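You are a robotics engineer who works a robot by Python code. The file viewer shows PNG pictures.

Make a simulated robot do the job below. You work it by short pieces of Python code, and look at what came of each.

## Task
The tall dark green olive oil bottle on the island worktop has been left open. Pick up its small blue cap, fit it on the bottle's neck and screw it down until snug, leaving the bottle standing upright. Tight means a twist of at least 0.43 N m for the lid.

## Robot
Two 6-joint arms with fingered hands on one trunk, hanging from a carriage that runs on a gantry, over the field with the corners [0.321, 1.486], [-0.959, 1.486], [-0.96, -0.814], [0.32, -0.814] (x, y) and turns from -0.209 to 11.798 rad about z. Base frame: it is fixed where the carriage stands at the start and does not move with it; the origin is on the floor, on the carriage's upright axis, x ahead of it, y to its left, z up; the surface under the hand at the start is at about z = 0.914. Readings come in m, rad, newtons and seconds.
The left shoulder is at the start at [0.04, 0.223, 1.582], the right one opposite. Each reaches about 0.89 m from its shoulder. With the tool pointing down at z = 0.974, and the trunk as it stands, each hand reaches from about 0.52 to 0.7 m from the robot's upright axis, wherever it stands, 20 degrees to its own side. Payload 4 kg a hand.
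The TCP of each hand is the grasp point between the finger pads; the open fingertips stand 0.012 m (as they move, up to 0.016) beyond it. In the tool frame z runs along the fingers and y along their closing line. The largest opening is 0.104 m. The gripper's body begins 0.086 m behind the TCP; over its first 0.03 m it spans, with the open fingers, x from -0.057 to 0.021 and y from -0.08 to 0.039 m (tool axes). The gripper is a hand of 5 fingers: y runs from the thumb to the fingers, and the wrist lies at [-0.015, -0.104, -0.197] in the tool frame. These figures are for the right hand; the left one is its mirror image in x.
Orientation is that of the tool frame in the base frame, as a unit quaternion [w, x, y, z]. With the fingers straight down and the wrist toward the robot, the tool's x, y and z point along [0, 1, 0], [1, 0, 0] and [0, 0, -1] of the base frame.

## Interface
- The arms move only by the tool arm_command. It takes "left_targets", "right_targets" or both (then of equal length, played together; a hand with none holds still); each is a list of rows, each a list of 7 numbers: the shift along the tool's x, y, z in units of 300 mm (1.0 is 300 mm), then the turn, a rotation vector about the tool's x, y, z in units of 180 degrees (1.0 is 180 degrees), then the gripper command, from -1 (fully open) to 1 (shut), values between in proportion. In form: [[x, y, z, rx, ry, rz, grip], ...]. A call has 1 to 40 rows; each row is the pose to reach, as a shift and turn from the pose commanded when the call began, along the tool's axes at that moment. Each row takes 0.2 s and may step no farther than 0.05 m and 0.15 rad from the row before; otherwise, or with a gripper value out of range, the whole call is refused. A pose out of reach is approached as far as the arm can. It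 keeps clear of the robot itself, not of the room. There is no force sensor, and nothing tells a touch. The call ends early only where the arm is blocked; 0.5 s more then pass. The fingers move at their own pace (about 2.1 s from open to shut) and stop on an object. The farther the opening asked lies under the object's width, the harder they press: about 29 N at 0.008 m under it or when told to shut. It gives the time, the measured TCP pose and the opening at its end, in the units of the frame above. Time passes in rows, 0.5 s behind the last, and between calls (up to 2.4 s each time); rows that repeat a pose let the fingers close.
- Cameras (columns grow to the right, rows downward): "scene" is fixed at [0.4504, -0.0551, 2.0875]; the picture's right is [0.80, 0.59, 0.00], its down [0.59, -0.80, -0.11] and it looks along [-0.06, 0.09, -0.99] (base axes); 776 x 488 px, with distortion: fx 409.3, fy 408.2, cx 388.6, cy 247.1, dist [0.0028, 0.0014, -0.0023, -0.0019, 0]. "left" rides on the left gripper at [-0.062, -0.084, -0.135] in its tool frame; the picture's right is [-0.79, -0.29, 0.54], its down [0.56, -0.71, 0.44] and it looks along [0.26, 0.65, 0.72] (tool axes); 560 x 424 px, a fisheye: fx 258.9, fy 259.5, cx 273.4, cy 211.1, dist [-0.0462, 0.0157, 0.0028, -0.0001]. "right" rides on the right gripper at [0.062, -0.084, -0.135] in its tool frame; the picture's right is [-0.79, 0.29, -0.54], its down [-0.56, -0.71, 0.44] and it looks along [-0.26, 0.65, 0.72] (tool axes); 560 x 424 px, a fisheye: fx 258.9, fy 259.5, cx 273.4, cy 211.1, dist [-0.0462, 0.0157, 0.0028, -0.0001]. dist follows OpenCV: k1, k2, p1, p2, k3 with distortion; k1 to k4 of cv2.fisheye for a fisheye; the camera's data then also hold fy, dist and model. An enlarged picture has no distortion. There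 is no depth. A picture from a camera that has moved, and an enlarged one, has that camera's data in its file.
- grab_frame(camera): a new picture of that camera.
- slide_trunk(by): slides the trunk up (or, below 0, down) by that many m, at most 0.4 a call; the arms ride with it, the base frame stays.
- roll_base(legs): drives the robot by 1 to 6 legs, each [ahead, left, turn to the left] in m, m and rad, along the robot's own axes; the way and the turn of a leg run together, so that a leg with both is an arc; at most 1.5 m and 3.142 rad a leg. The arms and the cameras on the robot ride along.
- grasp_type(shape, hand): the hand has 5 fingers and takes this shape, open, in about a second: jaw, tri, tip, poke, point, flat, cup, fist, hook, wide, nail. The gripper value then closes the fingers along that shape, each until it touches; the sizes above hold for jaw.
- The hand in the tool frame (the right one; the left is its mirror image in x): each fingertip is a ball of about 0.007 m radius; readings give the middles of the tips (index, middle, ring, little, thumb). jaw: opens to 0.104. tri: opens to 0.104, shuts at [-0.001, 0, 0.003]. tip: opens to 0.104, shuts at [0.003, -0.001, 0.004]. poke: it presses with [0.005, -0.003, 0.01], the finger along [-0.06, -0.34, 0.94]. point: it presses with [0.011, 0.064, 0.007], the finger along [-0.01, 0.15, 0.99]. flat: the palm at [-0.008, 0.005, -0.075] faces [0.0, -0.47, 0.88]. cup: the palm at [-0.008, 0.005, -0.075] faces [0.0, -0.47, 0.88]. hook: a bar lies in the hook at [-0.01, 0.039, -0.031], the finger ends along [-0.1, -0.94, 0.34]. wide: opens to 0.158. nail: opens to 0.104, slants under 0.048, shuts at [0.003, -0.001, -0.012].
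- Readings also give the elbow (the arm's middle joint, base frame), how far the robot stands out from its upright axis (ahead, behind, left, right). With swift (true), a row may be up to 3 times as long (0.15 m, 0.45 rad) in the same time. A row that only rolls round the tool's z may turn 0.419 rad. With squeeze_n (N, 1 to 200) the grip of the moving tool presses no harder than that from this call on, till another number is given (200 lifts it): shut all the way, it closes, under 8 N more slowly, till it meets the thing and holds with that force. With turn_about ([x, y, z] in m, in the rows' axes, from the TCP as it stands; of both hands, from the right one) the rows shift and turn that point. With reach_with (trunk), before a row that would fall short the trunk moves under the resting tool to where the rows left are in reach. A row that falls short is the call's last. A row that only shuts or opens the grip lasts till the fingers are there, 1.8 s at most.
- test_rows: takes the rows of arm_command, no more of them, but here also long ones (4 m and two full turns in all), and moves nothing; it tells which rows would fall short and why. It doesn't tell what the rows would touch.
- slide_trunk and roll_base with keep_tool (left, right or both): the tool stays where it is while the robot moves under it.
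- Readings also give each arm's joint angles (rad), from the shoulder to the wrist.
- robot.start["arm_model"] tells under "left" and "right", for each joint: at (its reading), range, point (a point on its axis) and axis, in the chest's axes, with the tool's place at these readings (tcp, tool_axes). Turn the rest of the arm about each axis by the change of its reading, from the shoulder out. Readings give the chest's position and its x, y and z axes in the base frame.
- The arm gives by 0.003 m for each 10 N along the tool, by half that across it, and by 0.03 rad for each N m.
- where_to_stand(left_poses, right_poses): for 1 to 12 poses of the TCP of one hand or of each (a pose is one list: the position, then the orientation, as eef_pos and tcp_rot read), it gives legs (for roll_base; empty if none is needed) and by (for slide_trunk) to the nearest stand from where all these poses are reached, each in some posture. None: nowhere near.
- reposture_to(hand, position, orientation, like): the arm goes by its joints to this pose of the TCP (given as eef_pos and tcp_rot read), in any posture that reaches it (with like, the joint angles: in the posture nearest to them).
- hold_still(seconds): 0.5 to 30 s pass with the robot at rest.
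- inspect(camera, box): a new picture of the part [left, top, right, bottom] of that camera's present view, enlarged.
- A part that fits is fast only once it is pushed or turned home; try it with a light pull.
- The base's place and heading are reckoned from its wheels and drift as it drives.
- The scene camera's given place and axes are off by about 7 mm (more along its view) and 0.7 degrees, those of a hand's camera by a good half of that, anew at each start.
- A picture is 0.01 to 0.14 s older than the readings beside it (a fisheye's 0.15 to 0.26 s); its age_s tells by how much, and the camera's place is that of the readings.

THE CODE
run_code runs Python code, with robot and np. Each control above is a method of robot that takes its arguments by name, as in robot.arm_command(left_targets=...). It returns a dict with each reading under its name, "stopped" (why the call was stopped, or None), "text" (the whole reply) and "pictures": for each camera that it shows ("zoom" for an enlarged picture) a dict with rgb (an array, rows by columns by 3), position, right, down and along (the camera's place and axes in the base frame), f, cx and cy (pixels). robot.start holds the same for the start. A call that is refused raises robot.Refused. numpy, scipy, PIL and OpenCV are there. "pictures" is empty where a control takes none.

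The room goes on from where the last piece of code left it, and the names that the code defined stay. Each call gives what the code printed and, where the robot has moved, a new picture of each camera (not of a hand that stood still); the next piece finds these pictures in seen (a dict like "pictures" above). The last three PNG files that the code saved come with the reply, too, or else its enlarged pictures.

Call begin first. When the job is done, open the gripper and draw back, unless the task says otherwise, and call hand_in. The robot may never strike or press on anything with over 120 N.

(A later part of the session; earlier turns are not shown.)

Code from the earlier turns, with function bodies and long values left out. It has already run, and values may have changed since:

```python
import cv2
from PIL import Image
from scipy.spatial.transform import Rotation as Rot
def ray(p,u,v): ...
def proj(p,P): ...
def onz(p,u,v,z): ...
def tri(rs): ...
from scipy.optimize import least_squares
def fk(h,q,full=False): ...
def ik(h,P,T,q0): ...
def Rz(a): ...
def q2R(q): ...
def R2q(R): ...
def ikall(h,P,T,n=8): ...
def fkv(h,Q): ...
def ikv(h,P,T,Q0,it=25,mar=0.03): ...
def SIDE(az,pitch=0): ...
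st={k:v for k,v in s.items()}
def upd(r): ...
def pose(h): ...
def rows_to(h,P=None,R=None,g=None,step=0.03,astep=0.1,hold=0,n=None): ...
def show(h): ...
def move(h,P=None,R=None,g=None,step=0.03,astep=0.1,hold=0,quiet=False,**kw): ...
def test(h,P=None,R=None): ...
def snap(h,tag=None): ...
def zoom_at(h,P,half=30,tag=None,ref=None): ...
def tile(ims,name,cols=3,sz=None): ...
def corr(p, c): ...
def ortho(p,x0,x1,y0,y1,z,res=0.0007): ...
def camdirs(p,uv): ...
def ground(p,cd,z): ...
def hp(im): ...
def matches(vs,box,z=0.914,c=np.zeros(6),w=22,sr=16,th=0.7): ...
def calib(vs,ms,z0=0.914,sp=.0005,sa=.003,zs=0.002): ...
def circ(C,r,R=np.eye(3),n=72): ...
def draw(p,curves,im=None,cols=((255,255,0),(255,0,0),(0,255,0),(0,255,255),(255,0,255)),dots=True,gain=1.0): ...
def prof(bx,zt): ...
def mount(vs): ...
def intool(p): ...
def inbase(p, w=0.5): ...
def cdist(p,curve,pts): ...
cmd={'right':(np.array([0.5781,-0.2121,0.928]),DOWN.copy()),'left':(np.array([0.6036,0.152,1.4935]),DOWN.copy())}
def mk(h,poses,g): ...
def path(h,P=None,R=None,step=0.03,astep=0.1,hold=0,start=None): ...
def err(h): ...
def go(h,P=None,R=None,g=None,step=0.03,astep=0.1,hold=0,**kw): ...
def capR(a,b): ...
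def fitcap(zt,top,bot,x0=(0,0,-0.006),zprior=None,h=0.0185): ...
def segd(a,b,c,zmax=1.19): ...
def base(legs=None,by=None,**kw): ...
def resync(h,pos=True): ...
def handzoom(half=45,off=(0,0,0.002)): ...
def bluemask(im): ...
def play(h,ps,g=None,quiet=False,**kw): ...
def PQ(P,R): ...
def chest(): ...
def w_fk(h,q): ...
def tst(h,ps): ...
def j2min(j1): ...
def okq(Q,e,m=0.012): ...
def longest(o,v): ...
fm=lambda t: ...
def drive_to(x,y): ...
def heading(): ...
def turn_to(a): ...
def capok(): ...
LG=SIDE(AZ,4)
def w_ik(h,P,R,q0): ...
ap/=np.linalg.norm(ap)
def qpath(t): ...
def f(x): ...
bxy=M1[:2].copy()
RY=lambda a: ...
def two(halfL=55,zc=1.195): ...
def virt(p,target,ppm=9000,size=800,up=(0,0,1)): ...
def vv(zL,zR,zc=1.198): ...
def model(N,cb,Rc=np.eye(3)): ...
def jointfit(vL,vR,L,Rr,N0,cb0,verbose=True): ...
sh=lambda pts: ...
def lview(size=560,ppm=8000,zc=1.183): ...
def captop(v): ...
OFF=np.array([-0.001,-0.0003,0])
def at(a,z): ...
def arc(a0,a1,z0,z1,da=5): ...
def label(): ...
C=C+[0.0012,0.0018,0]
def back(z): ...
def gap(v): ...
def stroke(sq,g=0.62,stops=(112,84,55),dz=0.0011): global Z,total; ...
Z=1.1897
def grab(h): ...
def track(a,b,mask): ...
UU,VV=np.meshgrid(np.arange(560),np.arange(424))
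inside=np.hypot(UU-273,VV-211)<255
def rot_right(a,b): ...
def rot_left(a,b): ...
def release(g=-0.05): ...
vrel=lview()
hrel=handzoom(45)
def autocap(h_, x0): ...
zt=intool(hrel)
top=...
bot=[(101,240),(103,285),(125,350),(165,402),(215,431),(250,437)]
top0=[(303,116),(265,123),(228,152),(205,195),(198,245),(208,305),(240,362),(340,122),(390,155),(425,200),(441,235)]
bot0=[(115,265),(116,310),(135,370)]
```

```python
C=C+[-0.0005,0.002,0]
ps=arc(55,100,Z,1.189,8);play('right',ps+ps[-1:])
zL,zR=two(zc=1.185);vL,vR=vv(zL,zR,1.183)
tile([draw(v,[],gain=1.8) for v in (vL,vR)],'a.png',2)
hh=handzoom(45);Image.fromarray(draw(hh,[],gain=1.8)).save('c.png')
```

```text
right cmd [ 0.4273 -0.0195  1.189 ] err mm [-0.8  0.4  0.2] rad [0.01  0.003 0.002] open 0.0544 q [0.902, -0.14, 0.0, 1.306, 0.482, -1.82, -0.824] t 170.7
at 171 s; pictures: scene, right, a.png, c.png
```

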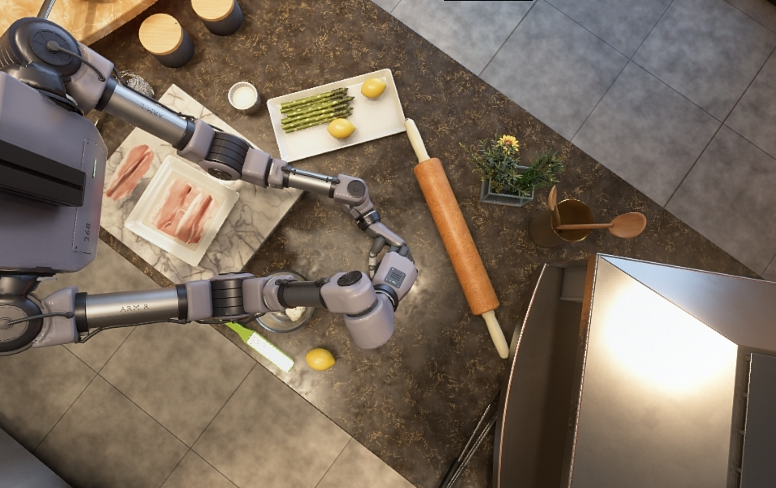

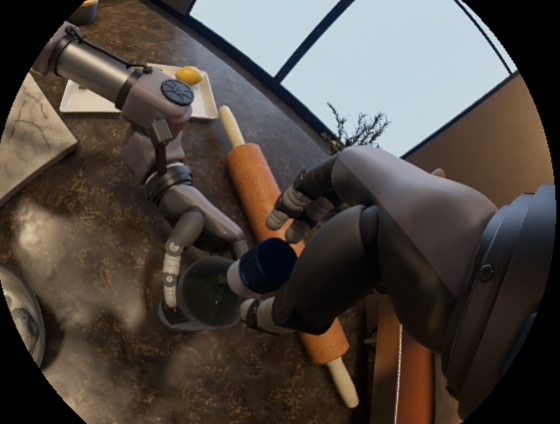

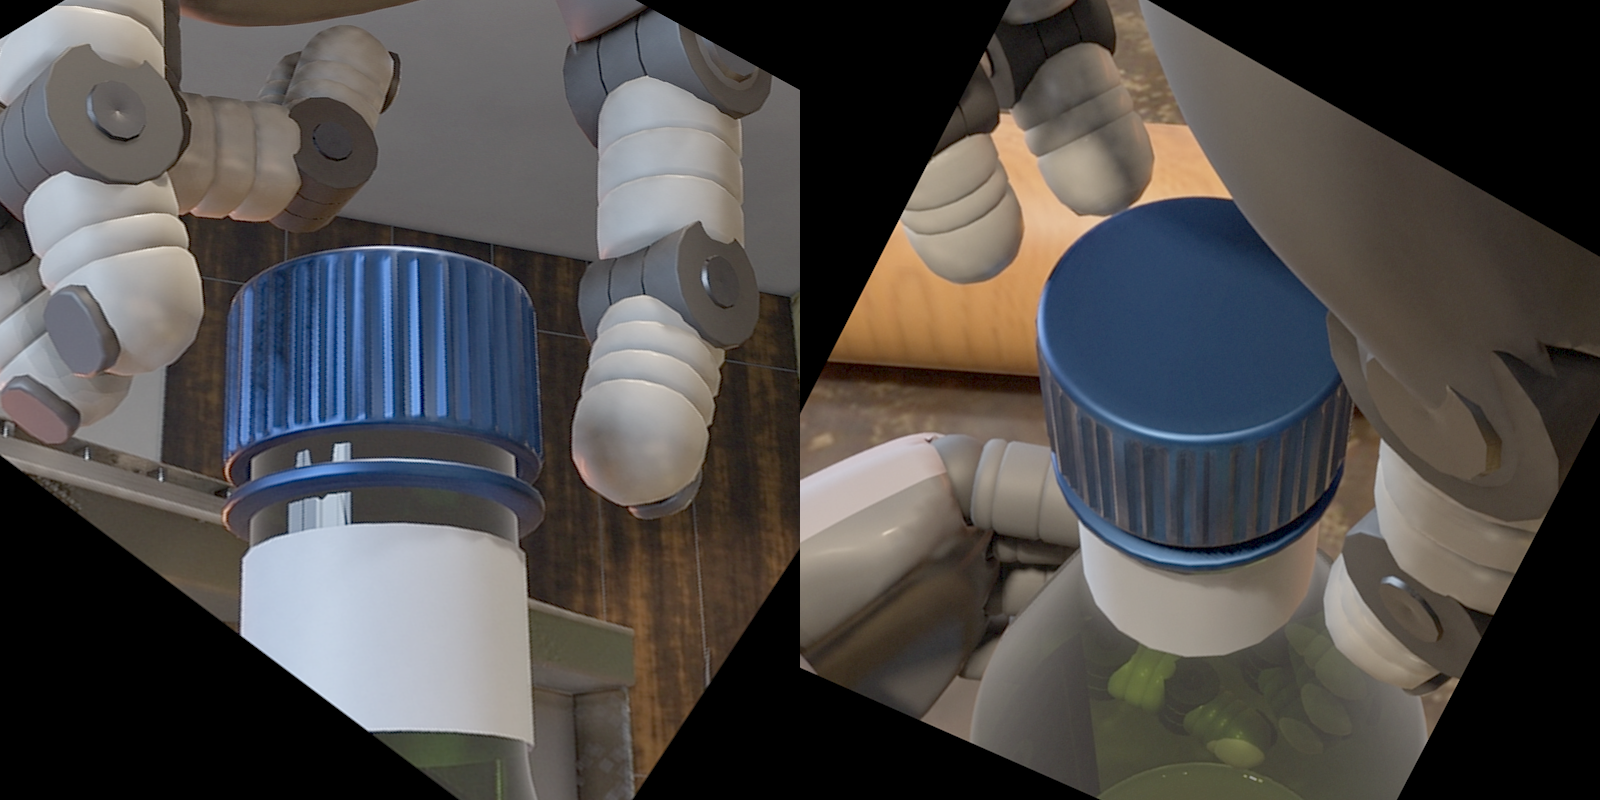

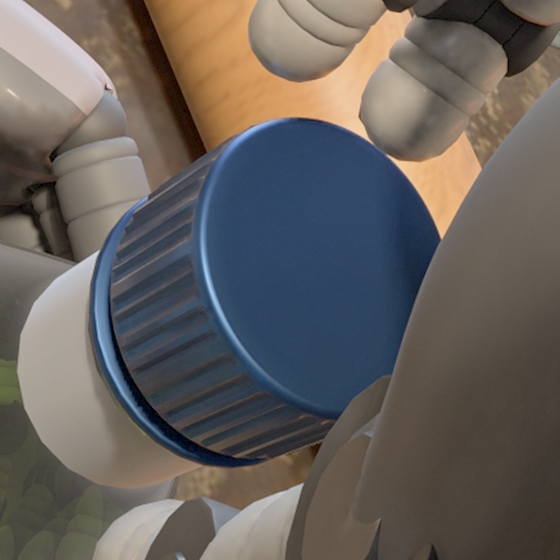

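```python
def band(v):
    g=v['rgb'].astype(float)[432:446].mean(0);w=np.minimum(g[:,2],g[:,0])
    m=(g[:,2]>0.62*g[200:300,2].mean())
    i=250
    while m[i]: i-=1
    j=250
    while m[j]: j+=1
    return (i+j)/2
def ridge(v,lo=-0.15,hi=0.75,N=40):
    uc=band(v);th=np.linspace(lo,hi,200);r=0.0171;D=0.185
    u=uc+8000*r*np.sin(th)*D/(D-r*np.cos(th)*0.92)
    g=v['rgb'].astype(float)[225:290,:,2].mean(0);y=np.log(np.interp(u,np.arange(560),g)+5)
    y=y-cv2.GaussianBlur(y.reshape(-1,1),(0,0),22).ravel();w=np.hanning(200)
    c=(y*w*np.exp(-1j*N*th)).sum()
    return np.degrees(np.angle(c))/N,abs(c)
print([(N,round(ridge(vrel,-0.8,0.8,N)[1],1)) for N in range(28,50,2)])
def labelrot(a,b):
    A=inbase(a);m=np.zeros((424,560),np.uint8);cv2.fillPoly(m,[np.array([(158,295),(176,290),(205,325),(222,340),(195,354),(165,335)])],1)
    ga,gb=[cv2.cvtColor(x['rgb'],cv2.COLOR_RGB2GRAY) for x in (a,b)]
    p0=cv2.goodFeaturesToTrack(ga,40,0.02,3,mask=m)
    p1,s_,e_=cv2.calcOpticalFlowPyrLK(ga,gb,p0,None,winSize=(11,11),maxLevel=2)
    def az(uv):
        o,d=ray(A,*uv);o2=o[:2]-bxy;d2=d[:2];a_=d2@d2;b_=o2@d2;q=b_*b_-a_*(o2@o2-0.035**2)
        if q<0: return np.nan
        t=(-b_-np.sqrt(q))/a_;p=o2+t*d2;return np.degrees(np.arctan2(p[1],p[0]))
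    return np.nanmedian([(az(y[0])-az(x[0])+180)%360-180 for x,y in zip(p0,p1)])
ps=arc(100,108,1.189,1.1885,8);play('right',ps+ps[-1:],quiet=True)
ps=arc(108,105,1.1885,1.1885,8);play('right',ps+ps[-1:],quiet=True)
L0=grab('left');v=lview();print('open',ridge(v),band(v))
go('right',g=1,hold=8,squeeze_n=200);print(st['right_fingertips'])
a=105;rec=[]
def meas():
    v=lview();l=grab('left');h_=handzoom(45);rec.append((a,v,l,h_))
    print(a,'ridge %.1f (%.1f)'%ridge(v),'uc',band(v),'label %.1f'%labelrot(L0,l),'Lrot',rot_left(L0,l)[0],'Rerr',err('right')[1].round(3),st['right_opening'],np.array(st['right_fingertips'])[[0,1,4],:2].tolist())
def turn(n,da=3):
    global a
    for k in range(n):
        ps=arc(a,a-da,cmd['right'][0][2],cmd['right'][0][2],1.5);play('right',ps+ps[-1:],quiet=True);a-=da;meas()
meas();turn(5)
tile([draw(rec[k][1],[],gain=1.8) for k in (0,3,-1)]+[draw(rec[k][3],[],gain=1.8) for k in (0,3,-1)],'a.png',3)
```

```text
[(28, np.float64(7.4)), (30, np.float64(9.6)), (32, np.float64(10.2)), (34, np.float64(12.3)), (36, np.float64(18.8)), (38, np.float64(24.9)), (40, np.float64(25.9)), (42, np.float64(21.3)), (44, np.float64(14.2)), (46, np.float64(8.7)), (48, np.float64(7.0))]
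open (np.float64(2.4880541142068378), np.float64(26.317071002290692)) 234.0
right cmd [ 0.4273 -0.0196  1.1885] err mm [-0.2  1.3 -1.3] rad [ 0.002 -0.002 -0.001] open 0.0215 q [0.93, -0.133, 0.0, 1.251, 0.517, -1.84, -0.901] t 176.7
[[0.007, 0.0191, 0.0037], [-0.0097, 0.0192, 0.0042], [-0.0273, -0.004, -0.0664], [-0.0428, -0.0076, -0.0697], [-0.0006, -0.0222, 0.0022]]
105 ridge 2.3 (26.4) uc 234.0 label -0.0 Lrot [0.0006 0.0005 0.0018] Rerr [ 0.002 -0.002 -0.001] 0.0215 [[0.007, 0.0191], [-0.0097, 0.0192], [-0.0006, -0.0222]]
102 ridge 1.9 (27.3) uc 231.5 label -0.1 Lrot [ 0.0005 -0.      0.0004] Rerr [ 0.002 -0.004  0.003] 0.0216 [[0.007, 0.0191], [-0.0097, 0.0192], [-0.0016, -0.0221]]
99 ridge 1.9 (27.2) uc 230.0 label -0.9 Lrot [-0.0011  0.0003 -0.0035] Rerr [ 0.006 -0.004 -0.001] 0.0214 [[0.007, 0.0191], [-0.0097, 0.0192], [-0.0023, -0.0221]]
96 ridge 2.3 (27.9) uc 230.5 label -1.8 Lrot [-0.0002 -0.0003 -0.0073] Rerr [0.004 0.002 0.009] 0.0214 [[0.007, 0.0191], [-0.0097, 0.0192], [-0.0019, -0.0218]]
93 ridge 3.5 (28.2) uc 231.5 label -2.3 Lrot [ 0.     -0.0001 -0.0106] Rerr [0.006 0.    0.016] 0.0215 [[0.007, 0.0191], [-0.0097, 0.0192], [-0.0014, -0.0221]]
90 ridge -3.0 (27.8) uc 230.0 label -2.9 Lrot [-0.0014  0.001  -0.0123] Rerr [ 0.008 -0.     0.016] 0.0215 [[0.007, 0.0191], [-0.0097, 0.0192], [-0.0014, -0.0221]]
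at 182 s; pictures: scene, right, a.png
```

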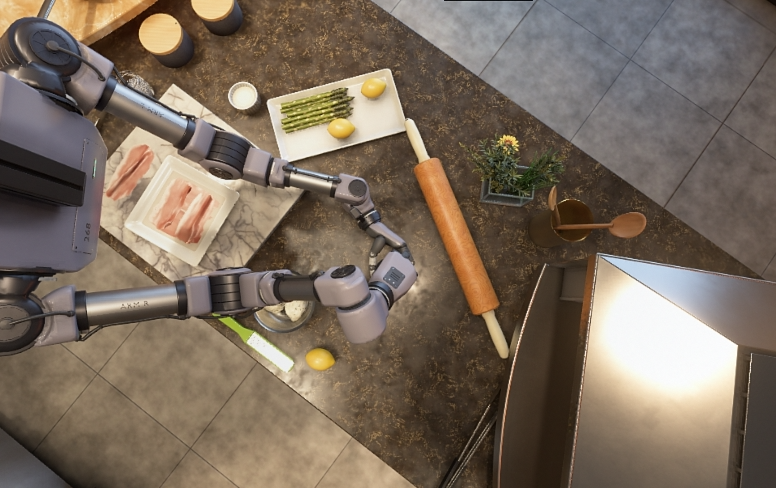

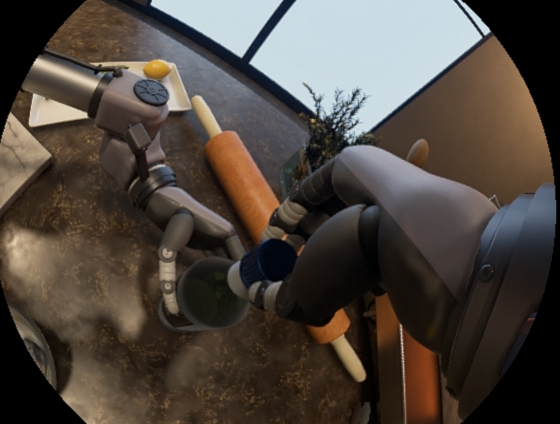

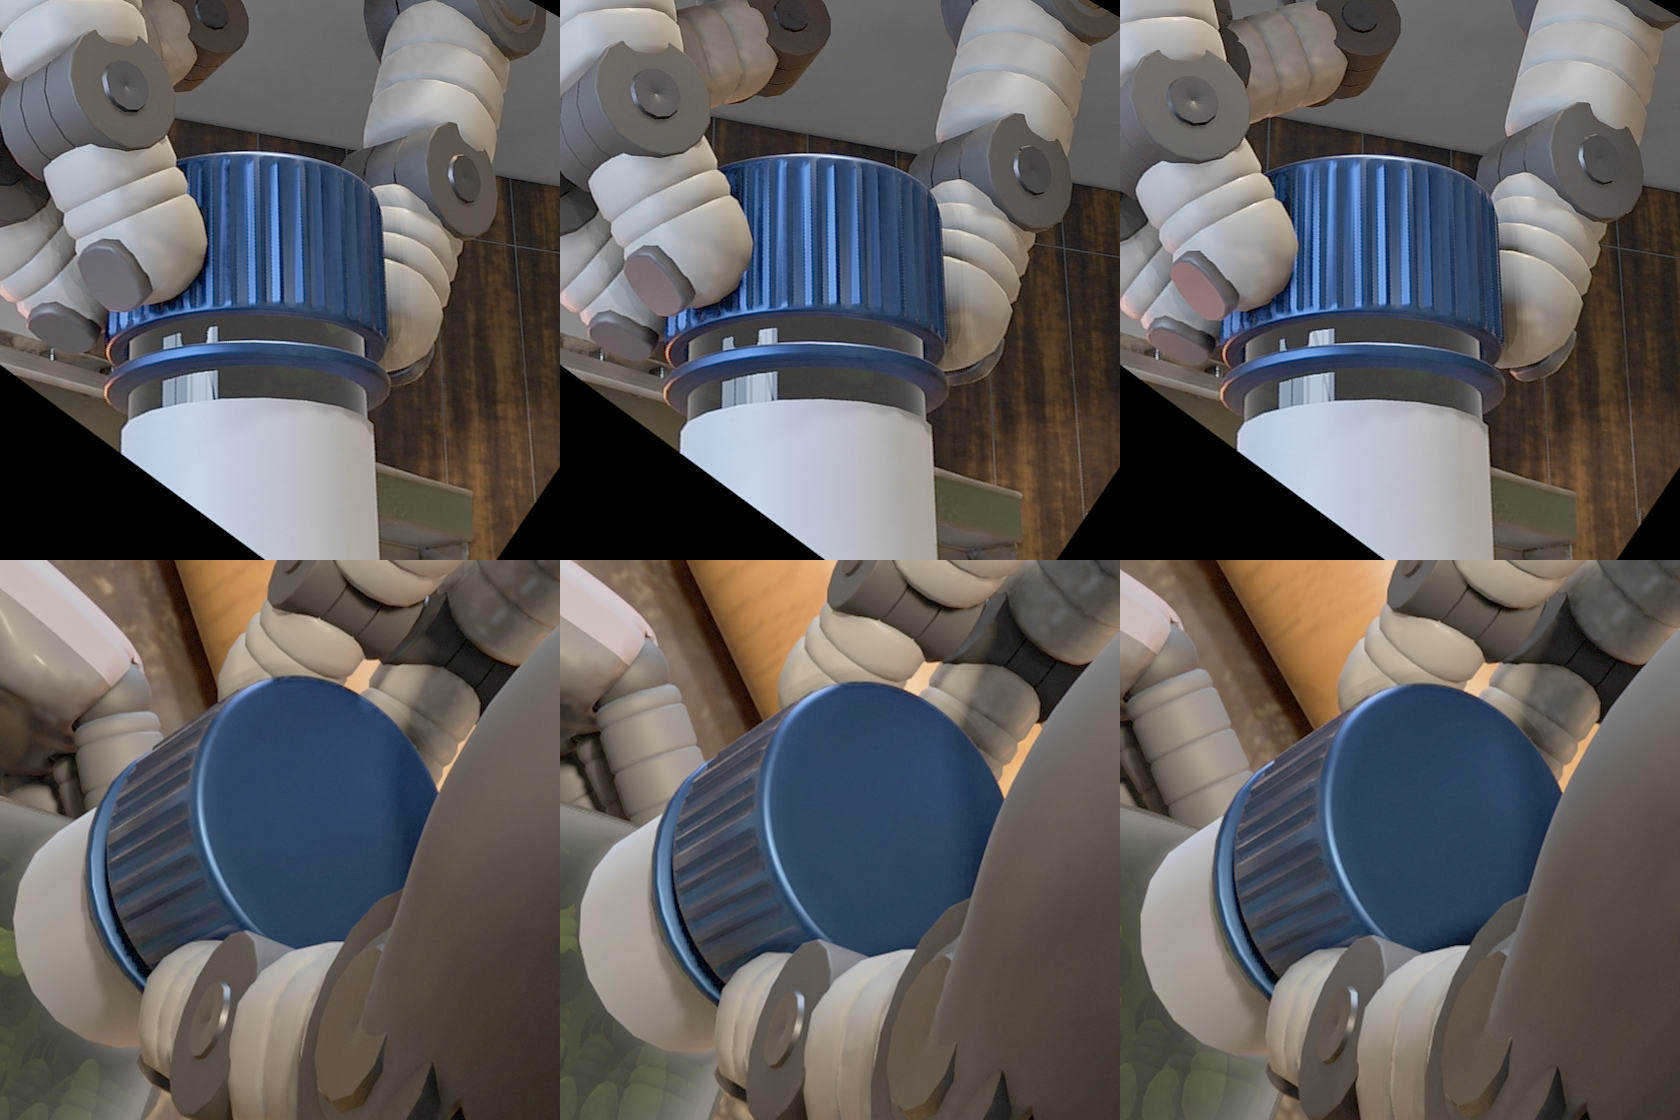

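```python
turn(4)
tile([draw(rec[k][1],[],gain=1.8) for k in (-4,-2,-1)]+[draw(rec[k][3],[],gain=1.8) for k in (-4,-2,-1)],'a.png',3)
```

```text
87 ridge -1.9 (27.9) uc 227.5 label -3.4 Lrot [-0.0003  0.0008 -0.0142] Rerr [0.004 0.004 0.016] 0.0215 [[0.0072, 0.0179], [-0.0097, 0.0192], [0.0011, -0.0224]]
84 ridge -1.6 (27.0) uc 227.0 label -3.7 Lrot [-0.0004  0.0019 -0.0115] Rerr [ 0.004 -0.002  0.009] 0.0218 [[0.0063, 0.0163], [-0.0102, 0.0192], [0.0075, -0.0208]]
81 ridge -0.2 (27.0) uc 223.5 label -2.7 Lrot [-0.0007  0.0035 -0.0045] Rerr [ 0.008 -0.001  0.007] 0.0217 [[0.0063, 0.0163], [-0.0099, 0.0197], [0.0036, -0.0201]]
78 ridge -1.3 (26.7) uc 221.0 label -2.6 Lrot [-0.001   0.0056 -0.0012] Rerr [ 0.004 -0.004 -0.003] 0.0214 [[0.0073, 0.0162], [-0.0099, 0.0197], [0.0009, -0.0195]]
at 187 s; pictures: scene, right, a.png
```

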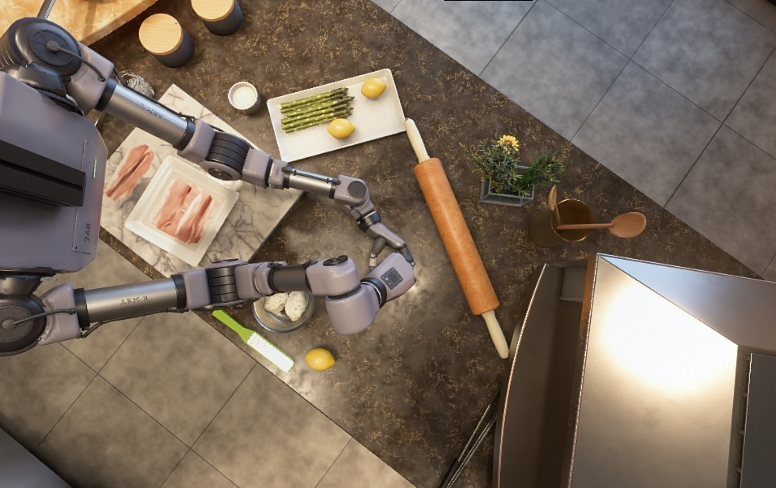

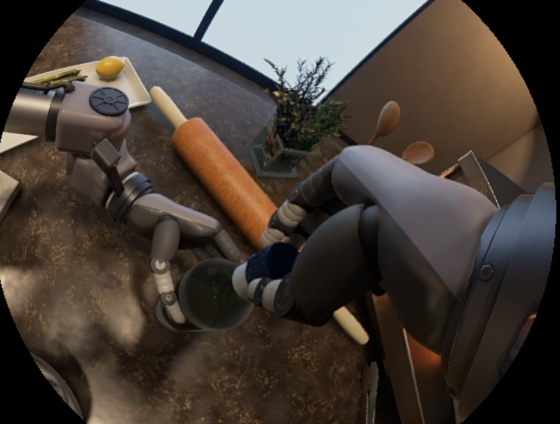

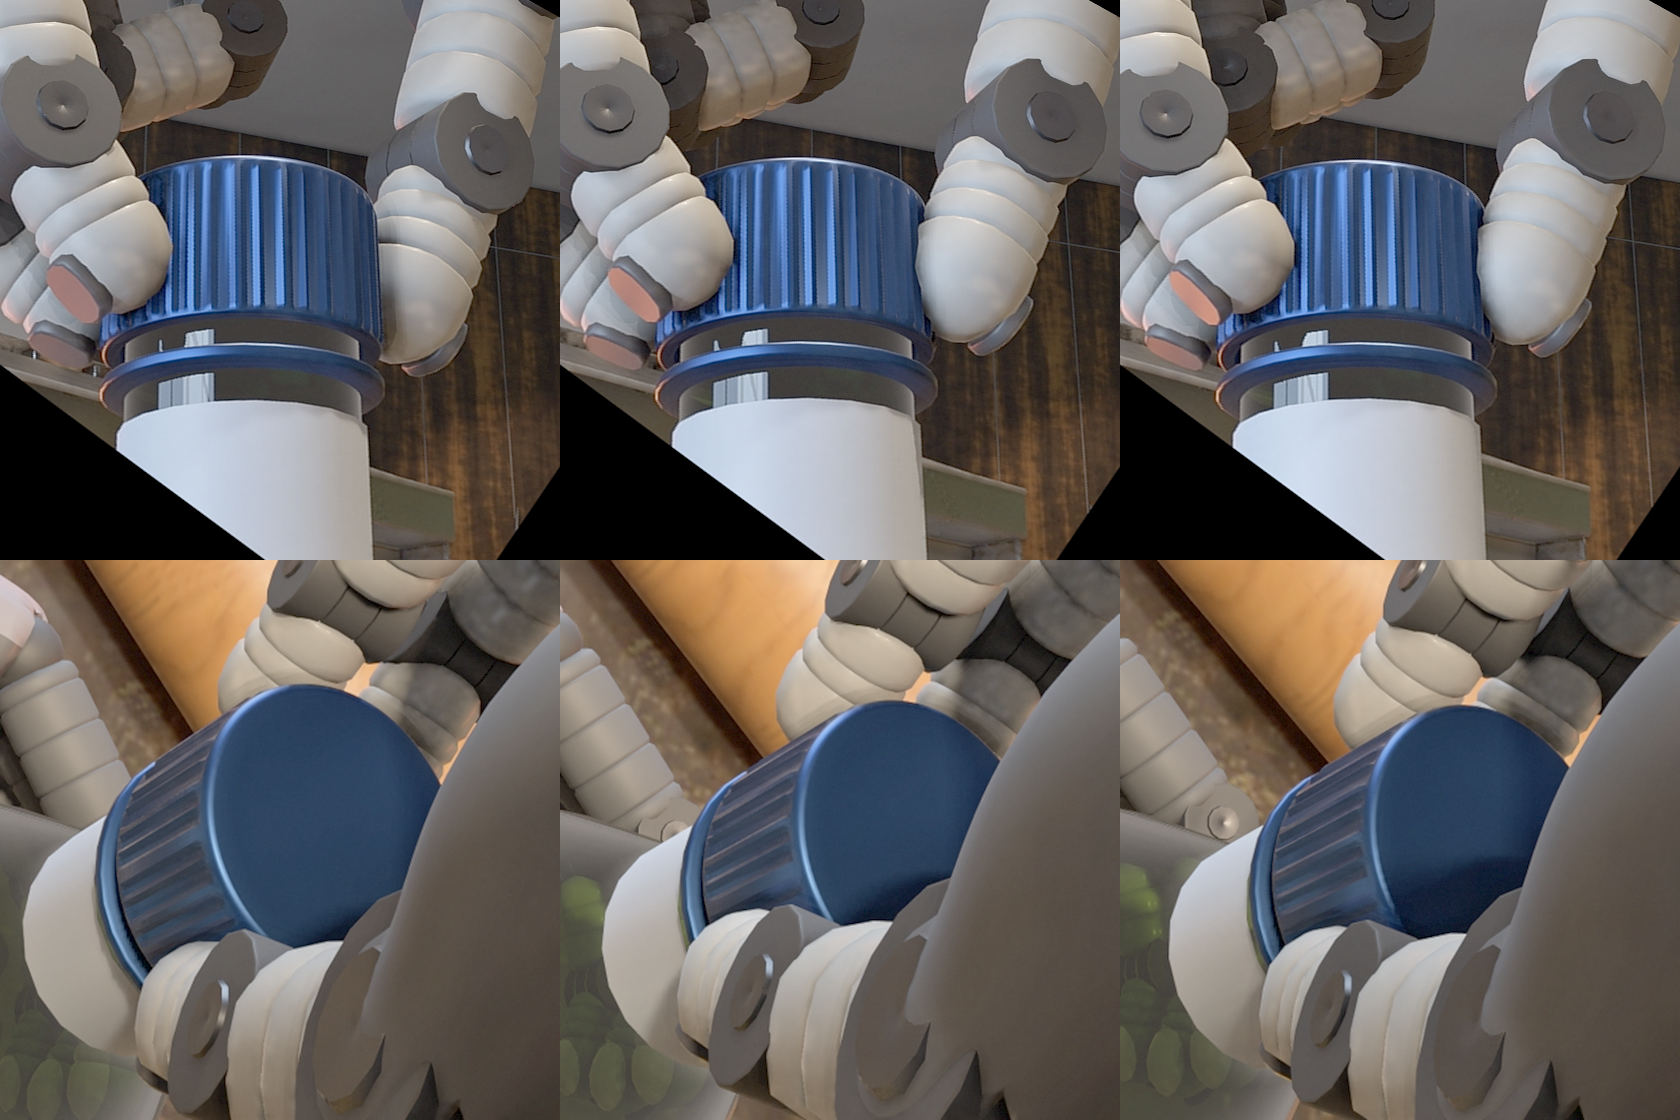

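```python
release()
def band(v):
    g=cv2.GaussianBlur(v['rgb'],(0,0),0.8).astype(float)[432:446].mean(0)[:,2]
    d=np.diff(g);i=80+np.argmax(d[80:190]);j=330+np.argmin(d[330:440])
    return (i+j+1)/2
def state(tag):
    v=lview();l=grab('left');print(tag,'ridge %.1f (%.1f)'%ridge(v,-0.7,0.7),'uc',band(v),'label %.1f'%labelrot(L0,l),'Lrot',rot_left(L0,l)[0],captop(v),st['left_opening']);return v,l
print('before',ridge(vrel,-0.7,0.7),band(vrel))
va,la=state('released')
go('left',g=1,hold=4,squeeze_n=8,quiet=True);vb,lb=state('8N')
go('left',g=-0.65,hold=3,quiet=True);upd(robot.hold_still(seconds=1));vc,lc=state('open')
tile([draw(v,[],gain=1.8) for v in (va,vb,vc)],'a.png',3);tile([la['rgb'],lb['rgb'],lc['rgb']],'b.png',3)
```

```text
spring-back right (array([ 0.27, -0.58, -1.02]), array([-0.0025, -0.001 ,  0.0007]), 312, np.float64(0.05)) left (array([-0.0007, -0.0037,  0.0019]), 258, np.float64(0.07))
  by readings [-0.0022 -0.0018  0.0022] [ 0.0031 -0.0033  0.0018] [ 0.     0.002  0.    -0.002  0.     0.    -0.004]
before (np.float64(-1.3694682930273598), np.float64(31.706766044225944)) 247.5
released ridge -4.1 (24.6) uc 235.5 label -2.0 Lrot [-0.0017  0.0017  0.0009] [(155, 317), (340, 367)] 0.0572
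8N ridge 3.6 (24.4) uc 260.5 label -0.1 Lrot [-0.0018  0.0015  0.0007] [(150, 312), (336, 337), (339, 363)] 0.0611
open ridge 2.1 (24.1) uc 278.5 label 0.4 Lrot [-0.0049  0.0045  0.    ] [(142, 305), (332, 357)] 0.0851
at 194 s; pictures: scene, right, left, a.png, b.png
```

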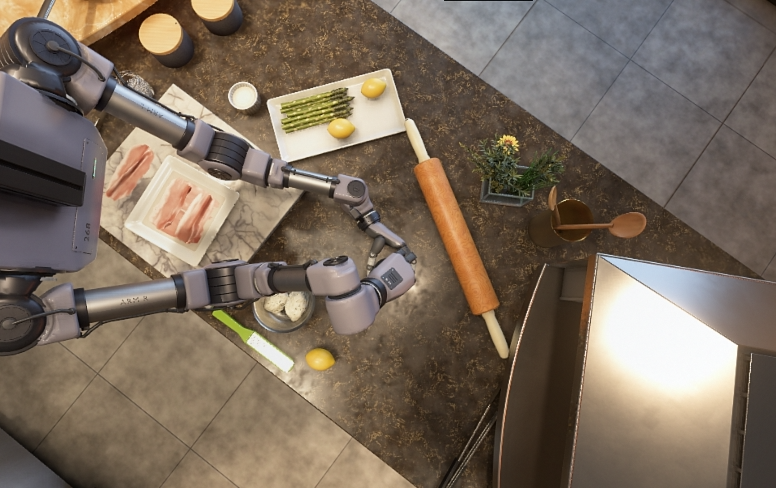

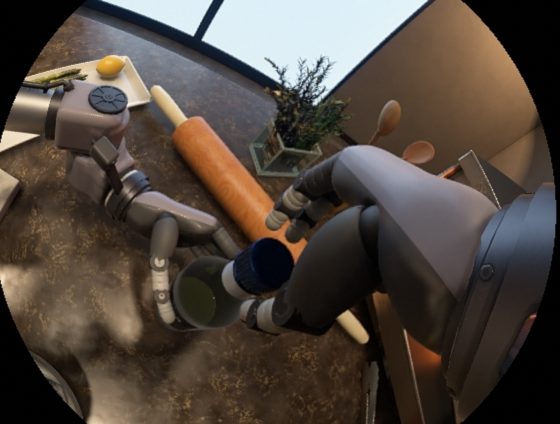

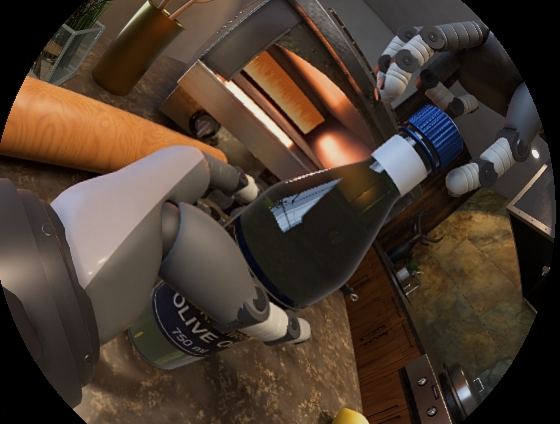

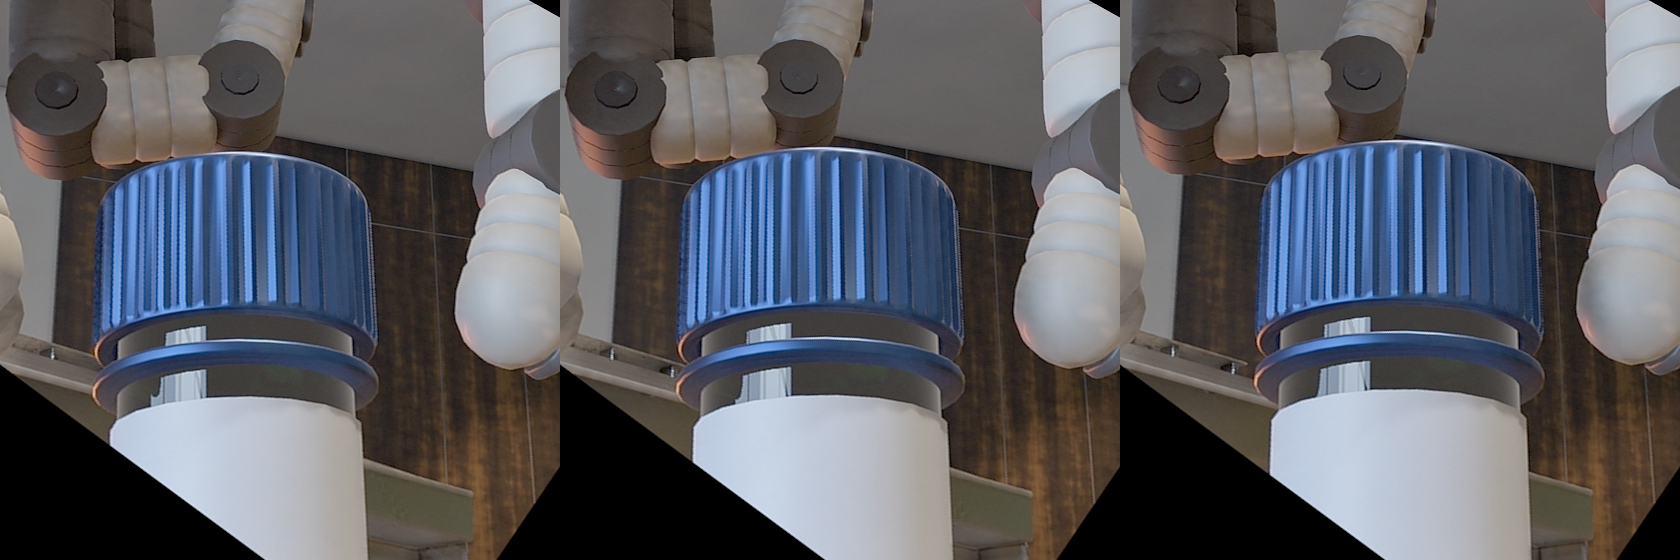

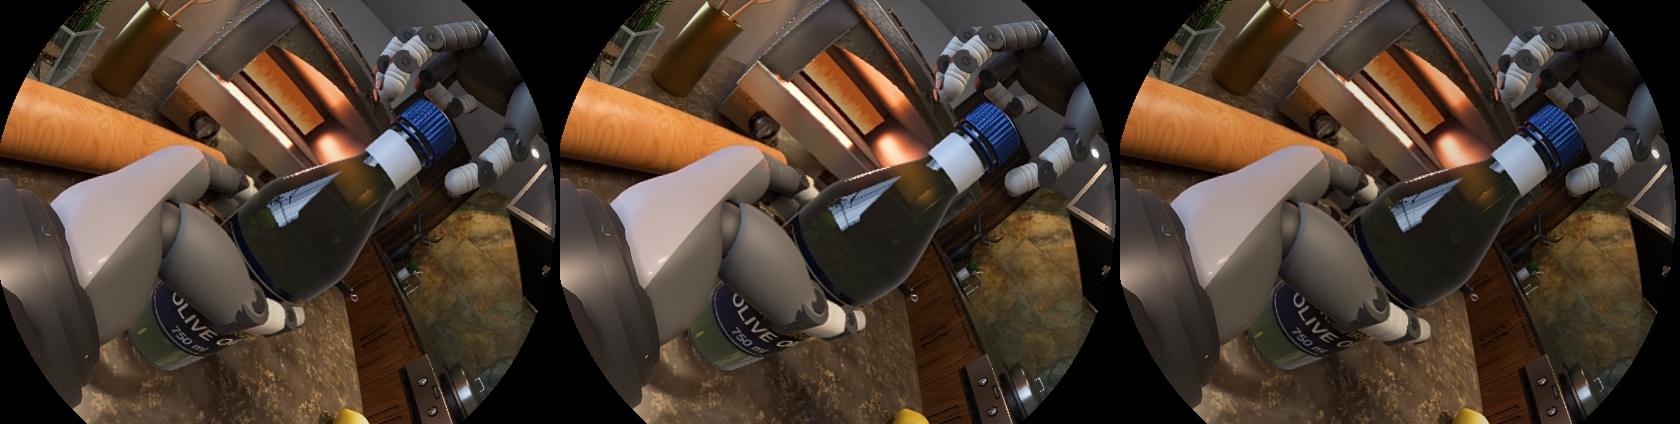

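```python
go('left',cmd['left'][0]-0.002*LG[:,1]-0.001*ap,hold=1,quiet=True)
go('left',g=1,hold=6,squeeze_n=6,quiet=True);print(st['left_fingertips'])
go('left',g=1,hold=5,squeeze_n=28);print(st['left_fingertips'])
ps=arc(78,108,1.1885,1.189,8)+arc(108,100,1.189,1.189,8);play('right',ps+ps[-1:],quiet=True)
def edges(im):
    g=cv2.GaussianBlur(np.log(im.astype(np.float32)+8),(0,0),1.5)
    e=np.sqrt((cv2.Sobel(g,cv2.CV_32F,1,0)**2+cv2.Sobel(g,cv2.CV_32F,0,1)**2).sum(2));return np.minimum(e,1.0)
def capshift(h_):
    T_=edges(hh['rgb'])[105:470,95:345];m=np.zeros((560,560),np.uint8)
    cv2.fillPoly(m,[np.array([(300,108),(240,125),(140,190),(100,290),(105,360),(190,450),(280,465),(330,425),(345,300),(345,125)])],1)
    r=cv2.matchTemplate(edges(h_['rgb'])[45:530,35:405],T_,cv2.TM_CCORR_NORMED,mask=m[105:470,95:345].astype(np.float32))
    y,x=np.unravel_index(r.argmax(),r.shape);du,dv=x-60,y-60
    zt=intool(h_);p0=np.array([-0.001,-0.001,-0.004]);u0=proj(zt,p0)[0]
    p1=onz(zt,u0[0]+du,u0[1]+dv,p0[2]);return (p1-p0),(du,dv,r.max().round(2))
for k in range(2):
    h_=handzoom(45);d,info=capshift(h_);print(d*1000,info)
    if k==0:
        C=C+cmd['right'][1]@d;play('right',[at(100,1.189)]*3,quiet=True)
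v=lview();print(C,band(v),captop(v))
tile([draw(v,[],gain=1.8),draw(h_,[],gain=1.8),draw(hh,[],gain=1.8)],'a.png',3)
```

```text
[[-0.0083, 0.0369, 0.004], [0.0093, 0.0372, 0.0038], [0.0288, 0.0392, -0.0001], [0.0504, 0.0363, -0.012], [-0.0003, -0.0437, 0.0034]]
left cmd [ 0.4279 -0.0246  1.053 ] err mm [ 1.   1.4 -0.5] rad [0.005 0.001 0.002] open 0.0602 q [0.6, -0.239, 0.0, 0.833, 1.414, -0.778, -0.161] t 198.0
[[-0.0086, 0.0361, 0.0038], [0.0093, 0.0372, 0.0038], [0.0288, 0.0392, -0.0001], [0.051, 0.0369, -0.0119], [0.0007, -0.0403, 0.0029]]
[ 4.3479 -1.5179 -0.    ] (np.int64(-35), np.int64(-9), np.float32(0.88))
[-0.1104  0.47   -0.    ] (np.int64(2), np.int64(-3), np.float32(0.88))
[ 0.4243 -0.0219  1.1891] 253.5 [(155, 316), (340, 341), (343, 367)]
at 200 s; pictures: scene, right, left, a.png
```

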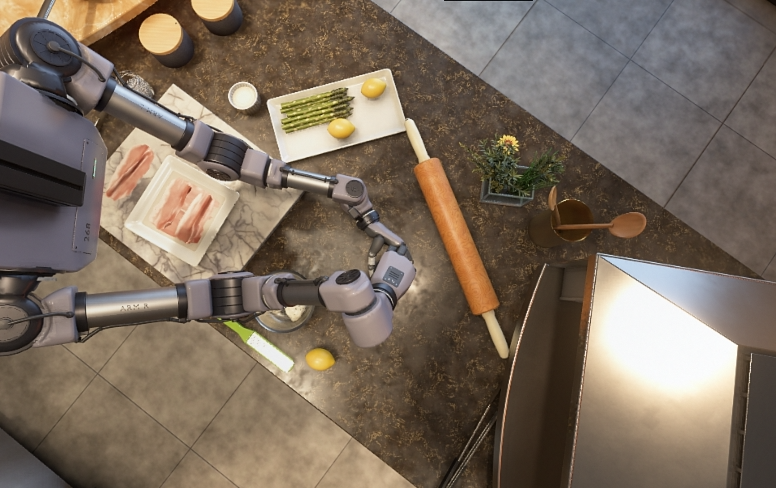

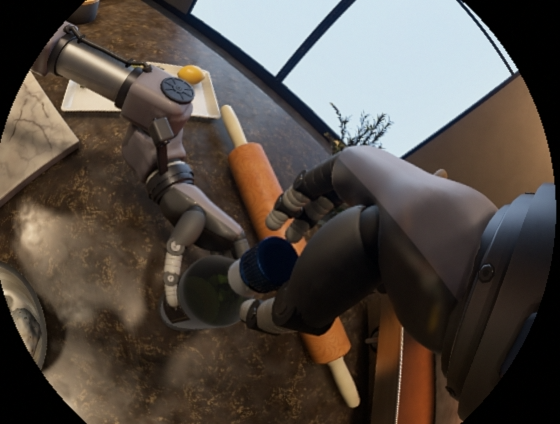

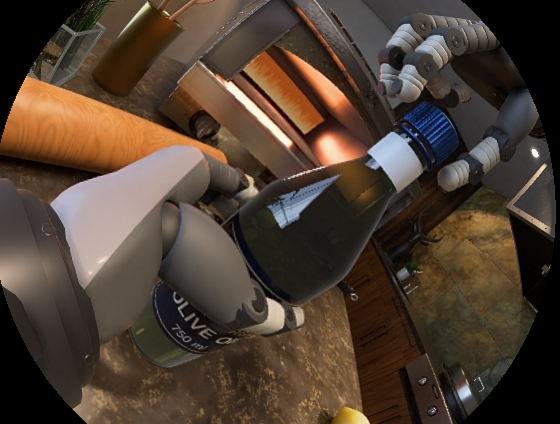

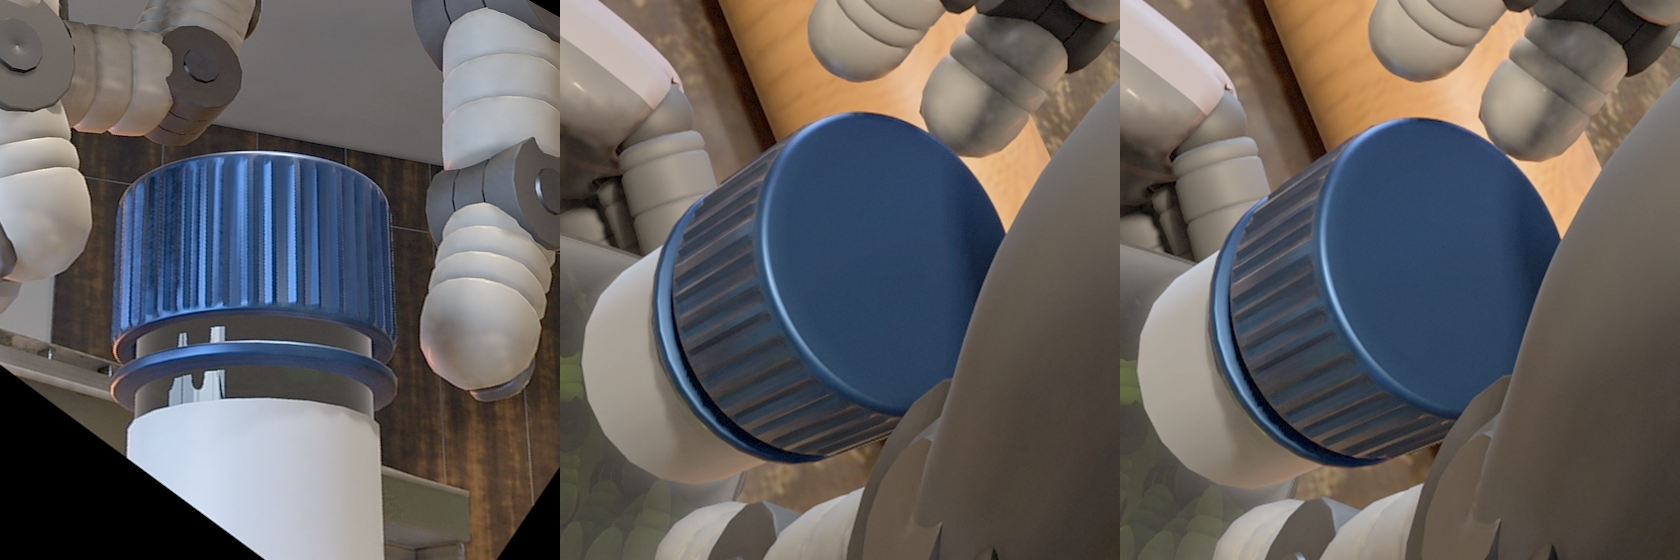

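```python
def firm(xoff,steps=(6,3,3,3,2,2,2,2,2,2),zc=1.1885,a0=100):
    global OFF,a,L0,rec
    OFF=np.array([-0.001+xoff,-0.0003,0]);a=a0
    play('right',[at(a,zc)]*3,quiet=True)
    L0=grab('left');vs=lview();print('open ridge %.1f'%ridge(vs,-0.6,0.6)[0],band(vs))
    go('right',g=1,hold=8,squeeze_n=200,quiet=True)
    rec=[];best=0
    for da in (0,)+tuple(steps):
        if da:
            ps=arc(a,a-da,zc,zc,2);play('right',ps,quiet=True);a-=da
        l=grab('left');v=lview();h_=handzoom(45);rec.append((a,v,l,h_));w=rot_left(L0,l)[0]
        print(a,'ridge %.1f'%ridge(v)[0],'uc',band(v),'label %.1f'%labelrot(L0,l),'Lrot',w,'Rerr',err('right')[1].round(3),'Lerr',err('left')[1].round(3),np.array(st['right_fingertips'])[[0,1,4],:2].tolist())
        if da==0: w0=w[2];prev=0;continue
        t=w0-w[2]
        if t>0.022 or (t>0.012 and t<prev+0.0002): break
        prev=t
    release()
    ve=lview();le=grab('left');print('after ridge %.1f'%ridge(ve,-0.6,0.6)[0],band(ve),'label %.1f'%labelrot(L0,le),rot_left(L0,le)[0],captop(ve))
    tile([draw(x,[],gain=1.8) for x in (vs,rec[-1][1],ve,rec[0][3],rec[-2][3],rec[-1][3])],'a.png',3)
firm(0.0013)
```

```text
open ridge 4.1 252.5
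100 ridge 3.4 uc 256.5 label -0.3 Lrot [0.     0.0005 0.0012] Rerr [ 0.004 -0.002 -0.002] Lerr [0.005 0.004 0.001] [[0.0068, 0.0187], [-0.0103, 0.0178], [0.0, -0.0217]]
94 ridge 3.6 uc 254.0 label -0.6 Lrot [-0.0003  0.0013  0.    ] Rerr [0.008 0.002 0.006] Lerr [0.004 0.002 0.001] [[0.0067, 0.0171], [-0.0098, 0.0183], [-0.0018, -0.0222]]
91 ridge 4.1 uc 254.0 label -1.2 Lrot [-0.0002  0.001  -0.0032] Rerr [ 0.002 -0.002  0.003] Lerr [ 0.004  0.002 -0.006] [[0.0067, 0.0171], [-0.0098, 0.0183], [-0.0032, -0.0219]]
88 ridge 4.1 uc 255.0 label -1.8 Lrot [ 0.0007  0.0013 -0.0076] Rerr [ 0.006 -0.002  0.005] Lerr [ 0.004  0.003 -0.006] [[0.0067, 0.0171], [-0.0098, 0.0183], [-0.0032, -0.0219]]
85 ridge 4.5 uc 256.0 label -2.2 Lrot [-0.      0.0014 -0.0101] Rerr [ 0.008 -0.002  0.013] Lerr [ 0.006  0.004 -0.011] [[0.0067, 0.0171], [-0.0098, 0.0183], [-0.0028, -0.0225]]
83 ridge 4.4 uc 256.5 label -2.7 Lrot [ 0.0002  0.0012 -0.0119] Rerr [0.008 0.002 0.02 ] Lerr [ 0.004  0.002 -0.012] [[0.0067, 0.0171], [-0.0098, 0.0183], [-0.0006, -0.022]]
81 ridge 4.4 uc 255.5 label -2.7 Lrot [-0.0006  0.0005 -0.0137] Rerr [ 0.002 -0.006  0.013] Lerr [ 0.005  0.005 -0.009] [[0.0065, 0.0162], [-0.0098, 0.0183], [0.0068, -0.021]]
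79 ridge -4.2 uc 254.5 label -2.9 Lrot [-0.0002  0.003  -0.0089] Rerr [0.002 0.002 0.008] Lerr [ 0.006  0.006 -0.009] [[0.0065, 0.0162], [-0.0098, 0.0183], [0.0035, -0.0209]]
77 ridge -4.4 uc 256.0 label -2.8 Lrot [-0.0007  0.0037 -0.0072] Rerr [0.008 0.001 0.006] Lerr [ 0.005  0.006 -0.007] [[0.0065, 0.0162], [-0.0097, 0.0196], [0.0016, -0.0208]]
75 ridge -4.3 uc 254.0 label -2.7 Lrot [-0.0003  0.0039 -0.0055] Rerr [ 0.004 -0.003  0.009] Lerr [ 0.004  0.008 -0.005] [[0.0067, 0.0151], [-0.0097, 0.0196], [0.0012, -0.0209]]
73 ridge -4.5 uc 253.0 label -2.5 Lrot [-0.0011  0.0048 -0.0046] Rerr [0.001 0.004 0.006] Lerr [ 0.004  0.008 -0.005] [[0.0067, 0.0151], [-0.0097, 0.0196], [-0.0004, -0.0209]]
spring-back right (array([ 0.84, -1.48,  0.08]), array([-0.0033,  0.0072, -0.0412]), 312, np.float64(0.19)) left (array([-0.002 , -0.0047,  0.0044]), 253, np.float64(0.07))
  by readings [-0.    -0.    -0.004] [-0.005  -0.0038  0.0063] [ 0.     0.002  0.     0.    -0.006  0.002  0.001]
after ridge 4.5 252.0 label -1.5 [-0.0031  0.0001 -0.0001] [(157, 318), (344, 368)]
at 213 s; pictures: scene, right, a.png
```

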